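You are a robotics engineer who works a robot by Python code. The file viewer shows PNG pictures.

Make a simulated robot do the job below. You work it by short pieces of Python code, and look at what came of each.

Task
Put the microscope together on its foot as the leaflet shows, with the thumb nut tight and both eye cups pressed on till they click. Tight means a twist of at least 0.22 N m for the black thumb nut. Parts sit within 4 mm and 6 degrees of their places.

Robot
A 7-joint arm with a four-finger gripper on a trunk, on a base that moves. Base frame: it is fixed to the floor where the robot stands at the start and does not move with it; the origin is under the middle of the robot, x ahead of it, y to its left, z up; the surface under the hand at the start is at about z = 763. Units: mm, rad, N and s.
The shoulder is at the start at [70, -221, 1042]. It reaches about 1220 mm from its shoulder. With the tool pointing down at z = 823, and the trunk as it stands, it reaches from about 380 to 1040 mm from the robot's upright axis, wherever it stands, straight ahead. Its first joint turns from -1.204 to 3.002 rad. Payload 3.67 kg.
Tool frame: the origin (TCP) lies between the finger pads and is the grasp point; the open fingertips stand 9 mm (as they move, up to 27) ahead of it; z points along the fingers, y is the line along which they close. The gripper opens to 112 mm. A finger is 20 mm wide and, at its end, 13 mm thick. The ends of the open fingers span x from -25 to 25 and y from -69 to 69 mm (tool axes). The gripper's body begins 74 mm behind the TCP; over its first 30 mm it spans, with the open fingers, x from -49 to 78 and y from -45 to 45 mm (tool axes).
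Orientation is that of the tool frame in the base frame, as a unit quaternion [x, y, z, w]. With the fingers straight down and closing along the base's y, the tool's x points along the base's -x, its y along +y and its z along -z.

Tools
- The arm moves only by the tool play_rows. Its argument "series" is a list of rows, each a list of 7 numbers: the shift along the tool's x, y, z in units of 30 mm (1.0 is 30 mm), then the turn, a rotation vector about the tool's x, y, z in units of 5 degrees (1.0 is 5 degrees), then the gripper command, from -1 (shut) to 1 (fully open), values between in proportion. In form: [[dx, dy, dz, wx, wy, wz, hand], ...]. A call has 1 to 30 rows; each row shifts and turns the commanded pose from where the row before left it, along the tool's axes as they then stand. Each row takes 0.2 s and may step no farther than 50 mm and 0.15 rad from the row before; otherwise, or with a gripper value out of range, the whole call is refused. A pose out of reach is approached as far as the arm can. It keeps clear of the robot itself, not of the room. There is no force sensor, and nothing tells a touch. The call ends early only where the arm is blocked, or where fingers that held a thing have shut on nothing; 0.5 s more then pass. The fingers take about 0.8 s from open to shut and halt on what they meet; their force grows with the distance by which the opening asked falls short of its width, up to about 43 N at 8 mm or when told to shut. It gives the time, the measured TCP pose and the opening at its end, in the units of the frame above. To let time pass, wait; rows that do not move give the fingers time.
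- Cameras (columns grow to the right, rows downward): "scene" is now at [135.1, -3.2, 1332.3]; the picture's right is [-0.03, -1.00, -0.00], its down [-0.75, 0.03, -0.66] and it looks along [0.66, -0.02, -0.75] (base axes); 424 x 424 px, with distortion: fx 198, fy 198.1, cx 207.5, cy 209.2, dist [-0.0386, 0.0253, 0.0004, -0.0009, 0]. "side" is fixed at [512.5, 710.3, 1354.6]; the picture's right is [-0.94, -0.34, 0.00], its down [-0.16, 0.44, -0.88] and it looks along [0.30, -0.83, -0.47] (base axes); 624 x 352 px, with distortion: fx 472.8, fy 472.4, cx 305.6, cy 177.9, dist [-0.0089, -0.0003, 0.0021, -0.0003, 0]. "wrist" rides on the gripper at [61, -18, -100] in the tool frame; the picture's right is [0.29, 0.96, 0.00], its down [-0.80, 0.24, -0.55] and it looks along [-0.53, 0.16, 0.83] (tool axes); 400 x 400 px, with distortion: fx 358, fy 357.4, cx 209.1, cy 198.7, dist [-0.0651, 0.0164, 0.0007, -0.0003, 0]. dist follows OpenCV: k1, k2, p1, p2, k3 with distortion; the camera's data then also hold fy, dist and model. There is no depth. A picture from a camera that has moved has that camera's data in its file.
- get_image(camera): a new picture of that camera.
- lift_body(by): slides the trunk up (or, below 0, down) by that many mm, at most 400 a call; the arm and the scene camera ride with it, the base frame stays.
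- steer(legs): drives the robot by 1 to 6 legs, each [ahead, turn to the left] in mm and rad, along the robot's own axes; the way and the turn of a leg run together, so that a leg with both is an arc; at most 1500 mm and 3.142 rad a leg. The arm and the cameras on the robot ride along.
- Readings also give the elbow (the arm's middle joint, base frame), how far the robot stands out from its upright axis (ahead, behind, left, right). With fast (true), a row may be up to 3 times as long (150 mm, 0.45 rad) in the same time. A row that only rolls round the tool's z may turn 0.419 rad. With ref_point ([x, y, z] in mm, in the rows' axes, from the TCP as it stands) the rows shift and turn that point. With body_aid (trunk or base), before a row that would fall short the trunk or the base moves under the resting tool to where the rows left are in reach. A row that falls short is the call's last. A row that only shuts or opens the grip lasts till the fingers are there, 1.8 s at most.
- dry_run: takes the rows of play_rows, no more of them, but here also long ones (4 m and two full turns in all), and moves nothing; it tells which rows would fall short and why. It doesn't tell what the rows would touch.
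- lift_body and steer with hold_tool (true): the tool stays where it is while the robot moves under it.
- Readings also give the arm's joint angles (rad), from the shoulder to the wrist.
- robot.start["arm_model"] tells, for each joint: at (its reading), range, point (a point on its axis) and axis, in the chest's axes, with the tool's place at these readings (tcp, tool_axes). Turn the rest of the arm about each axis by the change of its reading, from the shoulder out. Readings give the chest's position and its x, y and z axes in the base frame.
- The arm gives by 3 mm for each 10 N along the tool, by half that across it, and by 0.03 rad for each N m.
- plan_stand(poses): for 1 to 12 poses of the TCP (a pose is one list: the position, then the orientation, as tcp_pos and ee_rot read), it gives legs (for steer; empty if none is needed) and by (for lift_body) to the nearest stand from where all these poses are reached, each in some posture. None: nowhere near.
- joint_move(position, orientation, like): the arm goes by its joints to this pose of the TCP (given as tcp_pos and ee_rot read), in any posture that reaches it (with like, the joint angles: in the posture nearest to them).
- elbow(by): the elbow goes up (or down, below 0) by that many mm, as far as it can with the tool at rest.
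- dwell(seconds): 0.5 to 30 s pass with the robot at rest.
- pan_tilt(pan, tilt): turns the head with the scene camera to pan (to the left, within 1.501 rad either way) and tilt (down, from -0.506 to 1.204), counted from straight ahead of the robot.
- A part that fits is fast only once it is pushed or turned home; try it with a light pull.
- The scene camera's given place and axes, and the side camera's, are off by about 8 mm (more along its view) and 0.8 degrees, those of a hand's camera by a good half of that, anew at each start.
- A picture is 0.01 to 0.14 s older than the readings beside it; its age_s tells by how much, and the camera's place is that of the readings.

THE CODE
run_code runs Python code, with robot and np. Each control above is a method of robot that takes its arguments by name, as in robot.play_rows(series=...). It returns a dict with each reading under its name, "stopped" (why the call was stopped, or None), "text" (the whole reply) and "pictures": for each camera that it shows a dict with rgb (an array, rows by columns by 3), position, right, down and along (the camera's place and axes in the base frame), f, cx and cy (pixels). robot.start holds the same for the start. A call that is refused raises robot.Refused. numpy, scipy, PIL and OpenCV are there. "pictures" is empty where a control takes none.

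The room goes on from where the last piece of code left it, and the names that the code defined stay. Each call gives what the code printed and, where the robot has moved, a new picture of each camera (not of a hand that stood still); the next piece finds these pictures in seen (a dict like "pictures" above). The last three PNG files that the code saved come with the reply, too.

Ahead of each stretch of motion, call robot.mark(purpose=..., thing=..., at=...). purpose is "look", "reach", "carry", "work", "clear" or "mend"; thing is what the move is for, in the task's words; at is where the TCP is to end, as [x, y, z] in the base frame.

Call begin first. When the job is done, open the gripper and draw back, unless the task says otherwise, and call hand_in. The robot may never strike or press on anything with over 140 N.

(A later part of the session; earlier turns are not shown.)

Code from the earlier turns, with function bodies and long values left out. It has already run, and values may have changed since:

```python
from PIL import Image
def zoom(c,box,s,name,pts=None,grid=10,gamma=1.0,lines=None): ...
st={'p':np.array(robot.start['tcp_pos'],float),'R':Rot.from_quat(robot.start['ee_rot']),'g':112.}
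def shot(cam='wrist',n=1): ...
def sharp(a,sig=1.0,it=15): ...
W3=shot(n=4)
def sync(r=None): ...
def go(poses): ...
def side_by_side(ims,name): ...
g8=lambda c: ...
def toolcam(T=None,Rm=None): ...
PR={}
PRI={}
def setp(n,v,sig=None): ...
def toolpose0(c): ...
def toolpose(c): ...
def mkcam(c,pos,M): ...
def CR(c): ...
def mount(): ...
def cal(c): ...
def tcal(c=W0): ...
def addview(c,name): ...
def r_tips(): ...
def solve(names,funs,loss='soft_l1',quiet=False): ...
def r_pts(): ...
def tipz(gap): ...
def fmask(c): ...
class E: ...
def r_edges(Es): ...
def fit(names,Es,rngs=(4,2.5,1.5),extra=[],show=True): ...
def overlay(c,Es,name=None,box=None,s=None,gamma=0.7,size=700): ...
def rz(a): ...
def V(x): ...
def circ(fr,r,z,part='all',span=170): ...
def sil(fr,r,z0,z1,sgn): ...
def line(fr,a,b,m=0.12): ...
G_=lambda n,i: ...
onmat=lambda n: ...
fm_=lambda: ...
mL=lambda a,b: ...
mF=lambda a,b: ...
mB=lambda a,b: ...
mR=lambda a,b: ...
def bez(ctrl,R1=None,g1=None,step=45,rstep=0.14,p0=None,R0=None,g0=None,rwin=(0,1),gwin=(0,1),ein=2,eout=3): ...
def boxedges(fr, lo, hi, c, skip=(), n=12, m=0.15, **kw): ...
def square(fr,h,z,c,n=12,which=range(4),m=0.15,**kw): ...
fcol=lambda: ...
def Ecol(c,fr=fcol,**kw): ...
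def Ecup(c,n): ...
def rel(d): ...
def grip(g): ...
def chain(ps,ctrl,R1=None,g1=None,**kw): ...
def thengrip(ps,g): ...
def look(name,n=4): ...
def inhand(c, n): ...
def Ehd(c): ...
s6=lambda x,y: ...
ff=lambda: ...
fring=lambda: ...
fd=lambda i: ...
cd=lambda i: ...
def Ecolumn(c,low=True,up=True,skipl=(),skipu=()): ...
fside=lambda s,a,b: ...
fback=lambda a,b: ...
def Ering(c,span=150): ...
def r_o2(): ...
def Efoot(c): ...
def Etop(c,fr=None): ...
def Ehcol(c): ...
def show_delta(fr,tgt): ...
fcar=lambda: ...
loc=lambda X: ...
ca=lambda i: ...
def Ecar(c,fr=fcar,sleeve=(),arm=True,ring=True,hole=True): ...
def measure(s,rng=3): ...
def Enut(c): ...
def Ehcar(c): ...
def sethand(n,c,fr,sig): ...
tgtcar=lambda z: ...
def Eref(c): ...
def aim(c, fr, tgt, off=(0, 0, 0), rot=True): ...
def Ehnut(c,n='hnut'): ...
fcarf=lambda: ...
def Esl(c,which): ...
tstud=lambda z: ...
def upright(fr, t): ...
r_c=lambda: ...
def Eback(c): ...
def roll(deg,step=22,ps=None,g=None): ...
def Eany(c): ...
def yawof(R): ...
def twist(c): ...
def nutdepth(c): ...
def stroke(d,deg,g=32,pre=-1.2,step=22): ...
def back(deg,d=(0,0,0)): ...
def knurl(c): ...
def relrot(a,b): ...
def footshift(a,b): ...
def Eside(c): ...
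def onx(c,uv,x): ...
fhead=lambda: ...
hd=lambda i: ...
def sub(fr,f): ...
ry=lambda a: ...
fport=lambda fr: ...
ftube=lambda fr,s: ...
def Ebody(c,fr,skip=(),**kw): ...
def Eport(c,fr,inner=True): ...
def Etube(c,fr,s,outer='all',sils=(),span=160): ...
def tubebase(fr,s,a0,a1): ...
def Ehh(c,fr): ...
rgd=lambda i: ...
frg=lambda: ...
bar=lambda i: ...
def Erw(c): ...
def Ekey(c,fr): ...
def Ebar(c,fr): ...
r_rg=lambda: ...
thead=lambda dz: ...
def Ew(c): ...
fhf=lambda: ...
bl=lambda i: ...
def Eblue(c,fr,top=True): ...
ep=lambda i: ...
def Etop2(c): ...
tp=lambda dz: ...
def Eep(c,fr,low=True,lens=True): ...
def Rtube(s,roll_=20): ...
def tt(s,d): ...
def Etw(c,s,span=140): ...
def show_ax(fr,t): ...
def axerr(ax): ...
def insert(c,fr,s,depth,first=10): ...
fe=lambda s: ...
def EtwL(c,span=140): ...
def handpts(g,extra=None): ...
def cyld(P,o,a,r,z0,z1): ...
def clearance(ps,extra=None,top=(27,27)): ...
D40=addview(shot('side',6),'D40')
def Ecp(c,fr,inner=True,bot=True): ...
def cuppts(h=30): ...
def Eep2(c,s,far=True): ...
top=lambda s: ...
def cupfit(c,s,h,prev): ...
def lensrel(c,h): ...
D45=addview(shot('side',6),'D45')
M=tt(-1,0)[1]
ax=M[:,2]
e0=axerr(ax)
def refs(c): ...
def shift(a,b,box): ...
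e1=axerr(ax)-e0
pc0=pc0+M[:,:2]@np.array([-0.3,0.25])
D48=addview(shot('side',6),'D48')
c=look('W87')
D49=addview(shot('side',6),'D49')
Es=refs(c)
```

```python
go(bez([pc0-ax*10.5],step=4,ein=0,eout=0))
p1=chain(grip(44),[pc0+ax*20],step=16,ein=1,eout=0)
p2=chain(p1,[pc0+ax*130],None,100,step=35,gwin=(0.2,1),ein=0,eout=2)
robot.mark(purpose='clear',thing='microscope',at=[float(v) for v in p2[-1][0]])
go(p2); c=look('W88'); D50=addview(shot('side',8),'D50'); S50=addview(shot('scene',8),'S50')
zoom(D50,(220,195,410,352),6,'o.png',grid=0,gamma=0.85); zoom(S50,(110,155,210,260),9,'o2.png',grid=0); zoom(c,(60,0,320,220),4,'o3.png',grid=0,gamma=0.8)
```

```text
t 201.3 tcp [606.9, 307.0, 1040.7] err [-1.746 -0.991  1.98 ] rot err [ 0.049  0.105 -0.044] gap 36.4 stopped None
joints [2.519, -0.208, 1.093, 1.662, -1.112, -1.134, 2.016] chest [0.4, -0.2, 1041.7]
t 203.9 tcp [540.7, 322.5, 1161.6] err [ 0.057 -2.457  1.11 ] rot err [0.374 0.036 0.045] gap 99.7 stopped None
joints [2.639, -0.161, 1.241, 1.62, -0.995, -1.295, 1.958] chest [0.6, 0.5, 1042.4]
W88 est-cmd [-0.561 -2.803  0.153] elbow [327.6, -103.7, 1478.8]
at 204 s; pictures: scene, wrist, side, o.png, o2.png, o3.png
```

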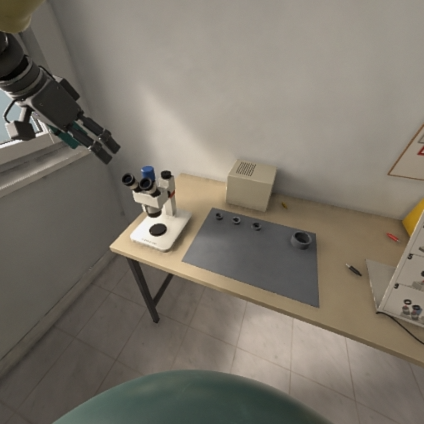

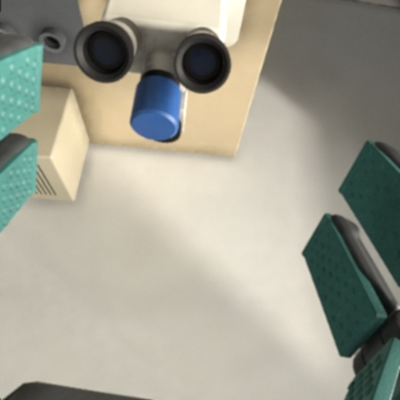

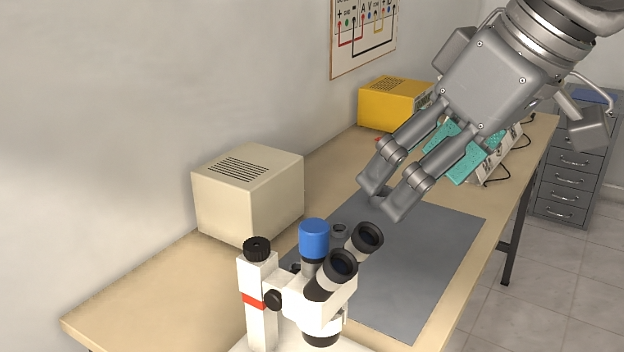

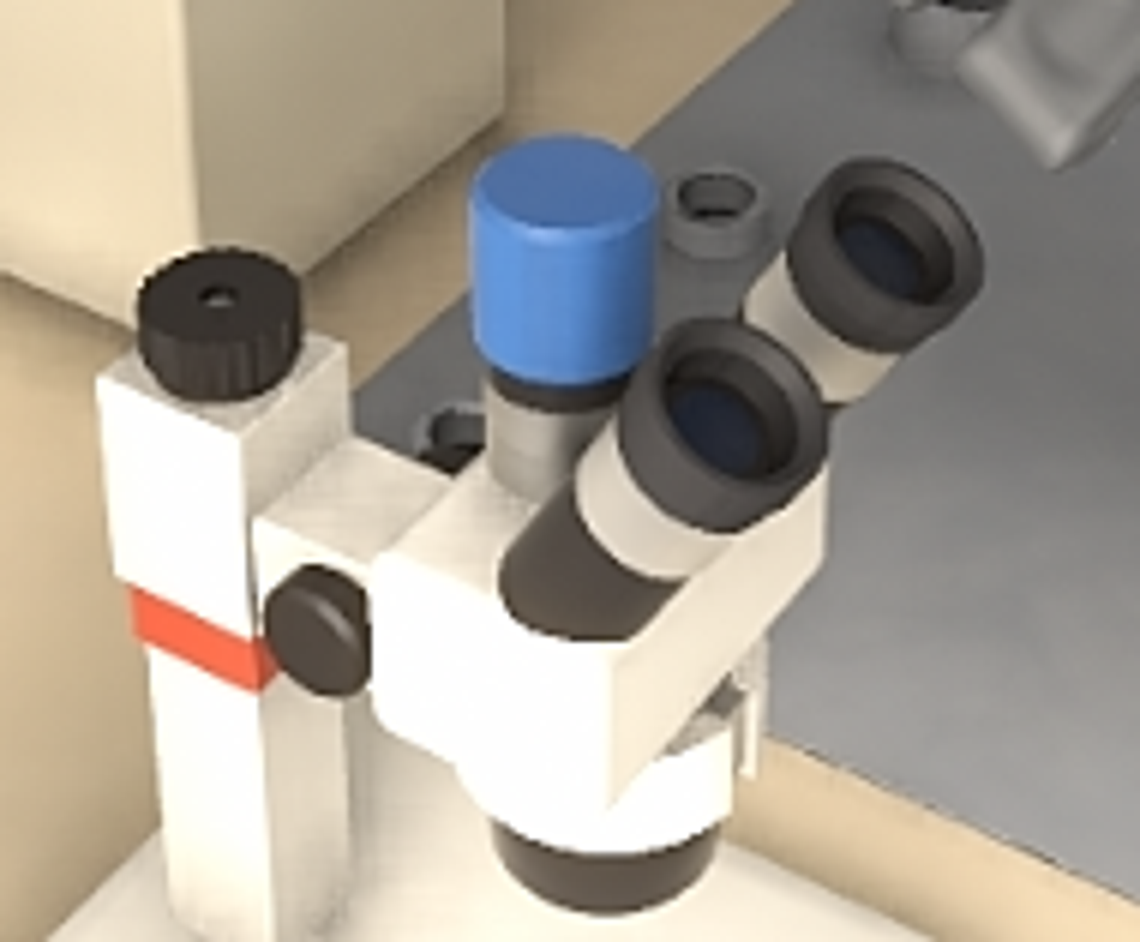

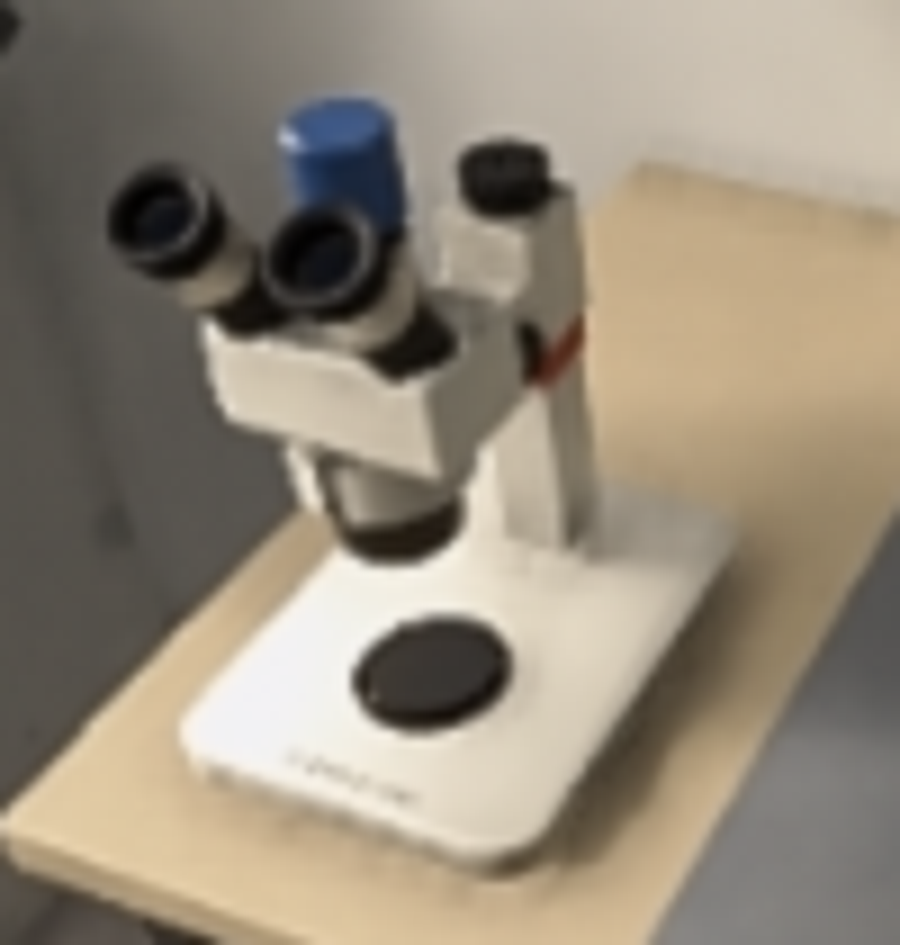

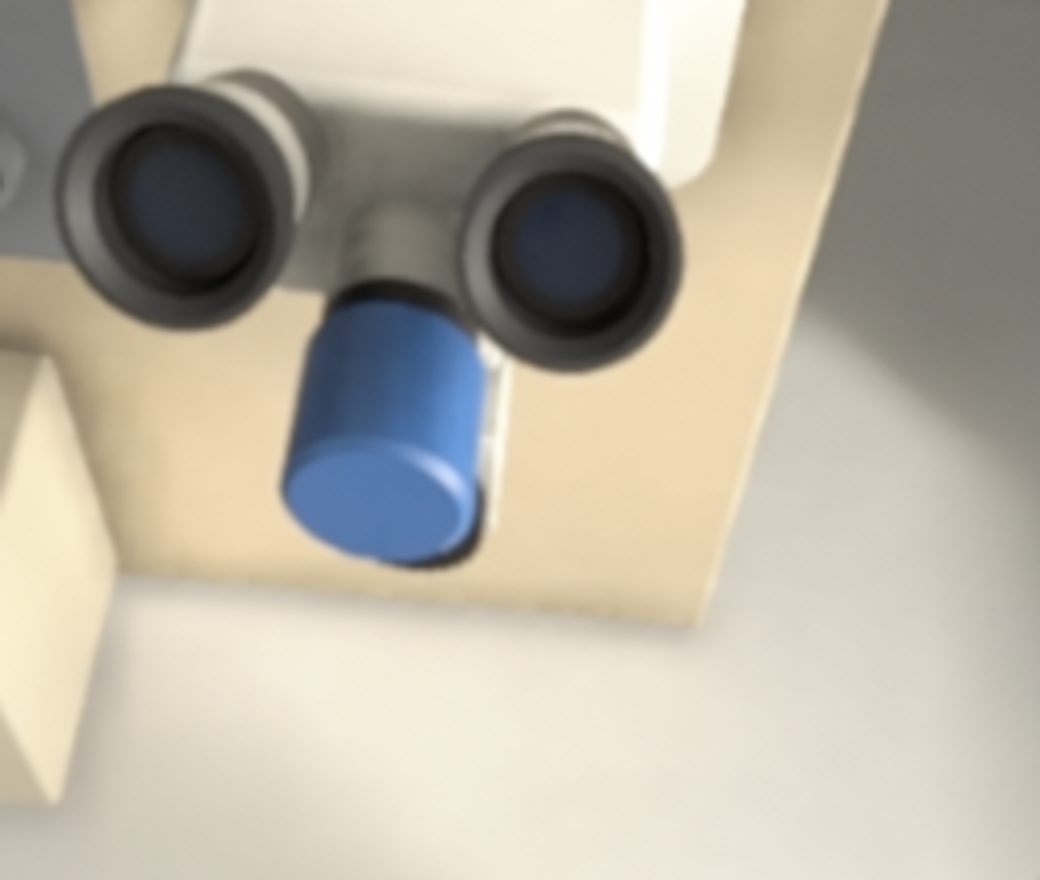

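```python
print('nut',shift(D40,D50,(243,236,270,260)),'left eyepiece base',shift(D40,D50,(312,280,326,292)),'right eyepiece base',shift(D40,D50,(352,255,364,262)),'collar',shift(D40,D50,(236,288,266,312)))
s0=robot.start['pictures']['side']
im=Image.new('RGB',(1248,1408)); im.paste(zoom(s0,(0,0,624,352),2,None,grid=0),(0,0)); im.paste(zoom(D45,(0,0,624,352),2,None,grid=0),(0,704)); im.save('o.png')
views=[(k,v) for k,v in globals().items() if isinstance(v,dict) and 'rgb' in v and 'position' in v]
L=[]
for k,v in views:
    try:
        P=np.array([560,-600,900.]); d=P-np.array(v['position']); cs=d@np.array(v['along'])/np.linalg.norm(d)
        if cs>0.85: L.append((round(v['f']/np.linalg.norm(d),2),k))
    except Exception as e: pass
print(sorted(L)[::-1][:8])
Ds=sorted([int(k[1:]) for k,v in views if k[0]=='D' and k[1:].isdigit()]); print(Ds)
side_by_side([zoom(globals()['D%d'%i],(236,230,280,268),8,None,grid=0,gamma=0.5) for i in [d for d in Ds if d>=26][::5]+[50]],'o2.png')
```

```text
nut (array([-0.004,  0.023]), 0.9990130190216734) left eyepiece base (array([ 0.049, -0.072]), 0.9972754352639995) right eyepiece base (array([100.914, -50.946]), 0.938473219894798) collar (array([0.008, 0.002]), 0.9999424318885444)
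[(np.float64(0.84), 'W3'), (np.float64(0.78), 'W2'), (np.float64(0.34), 's0'), (np.float64(0.34), 'cD'), (np.float64(0.34), 'D9'), (np.float64(0.34), 'D8'), (np.float64(0.34), 'D7'), (np.float64(0.34), 'D6')]
[0, 1, 2, 3, 4, 5, 6, 7, 8, 9, 10, 11, 12, 13, 14, 15, 16, 17, 18, 19, 20, 21, 22, 23, 24, 25, 26, 27, 28, 29, 30, 31, 32, 33, 34, 35, 36, 37, 38, 39, 40, 41, 42, 43, 44, 45, 46, 47, 48, 49, 50]
at 204 s; pictures: o.png
```

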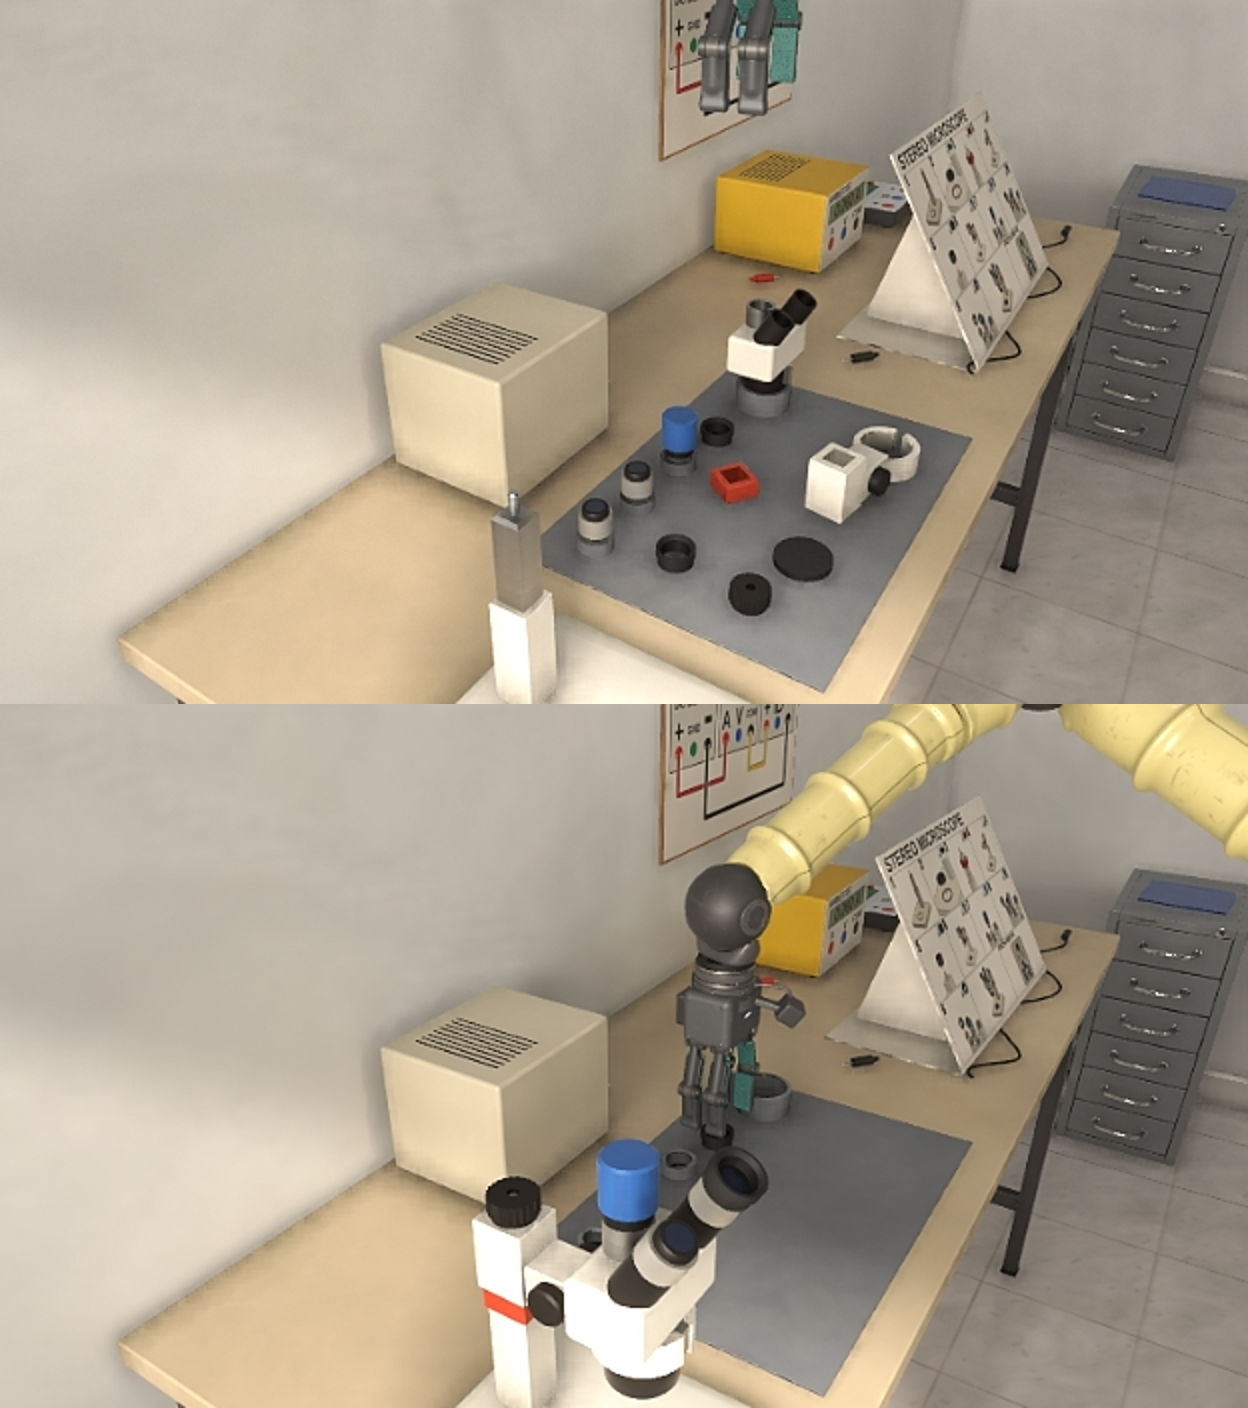

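```python
side_by_side([zoom(d,(335,215,395,275),8,None,grid=10,gamma=0.7) for d in (D40,D45,D50)],'o.png')
side_by_side([zoom(globals()['D%d'%i],(236,230,280,268),8,None,grid=0,gamma=0.5) for i in (30,35,40,50)],'o2.png')
zoom(W3,(0,0,400,400),3,'o3.png',grid=0)
```

```text
at 204 s; pictures: o.png, o2.png, o3.png
```

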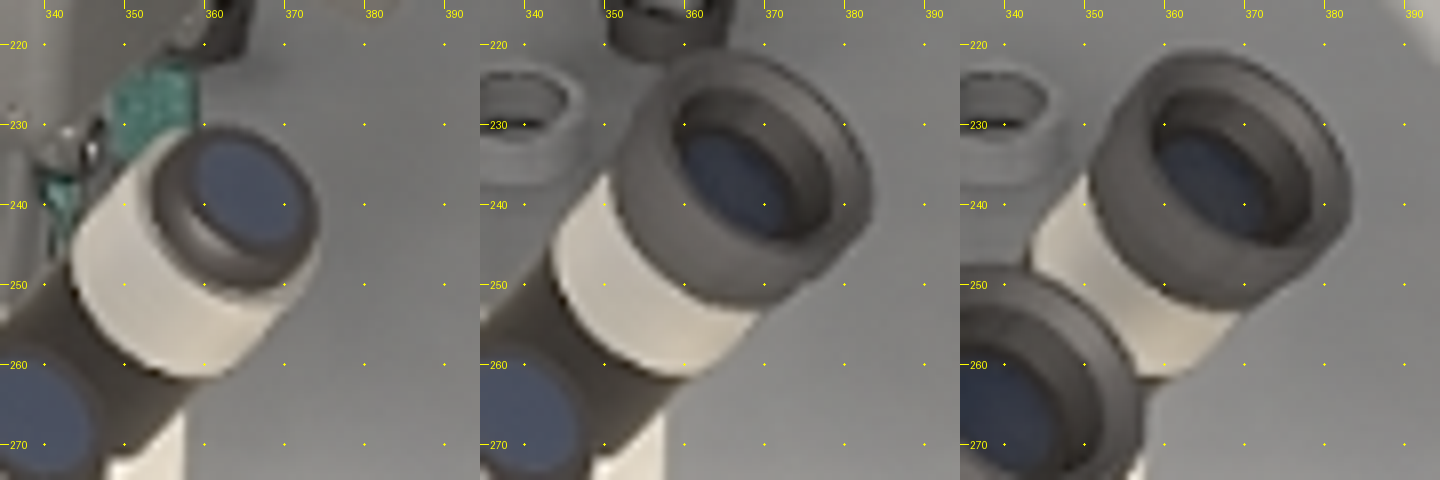

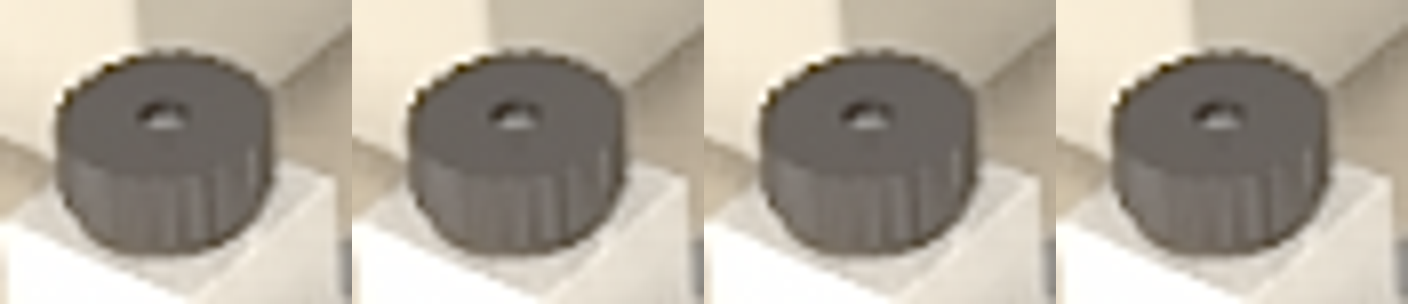

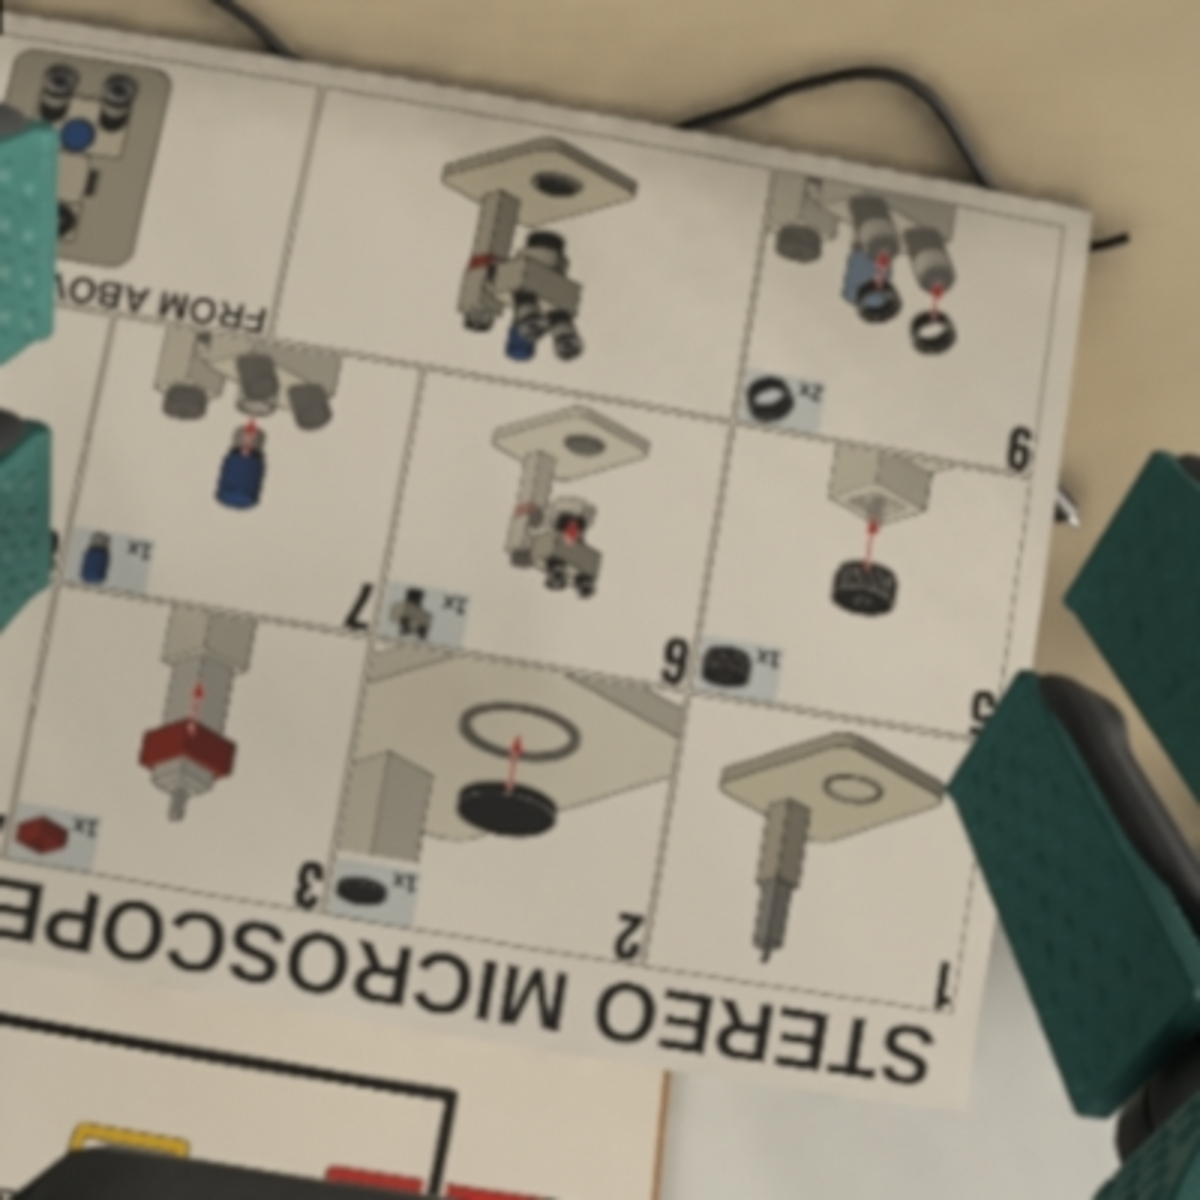

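Request:
hand_in()

```text
Handed in.
```

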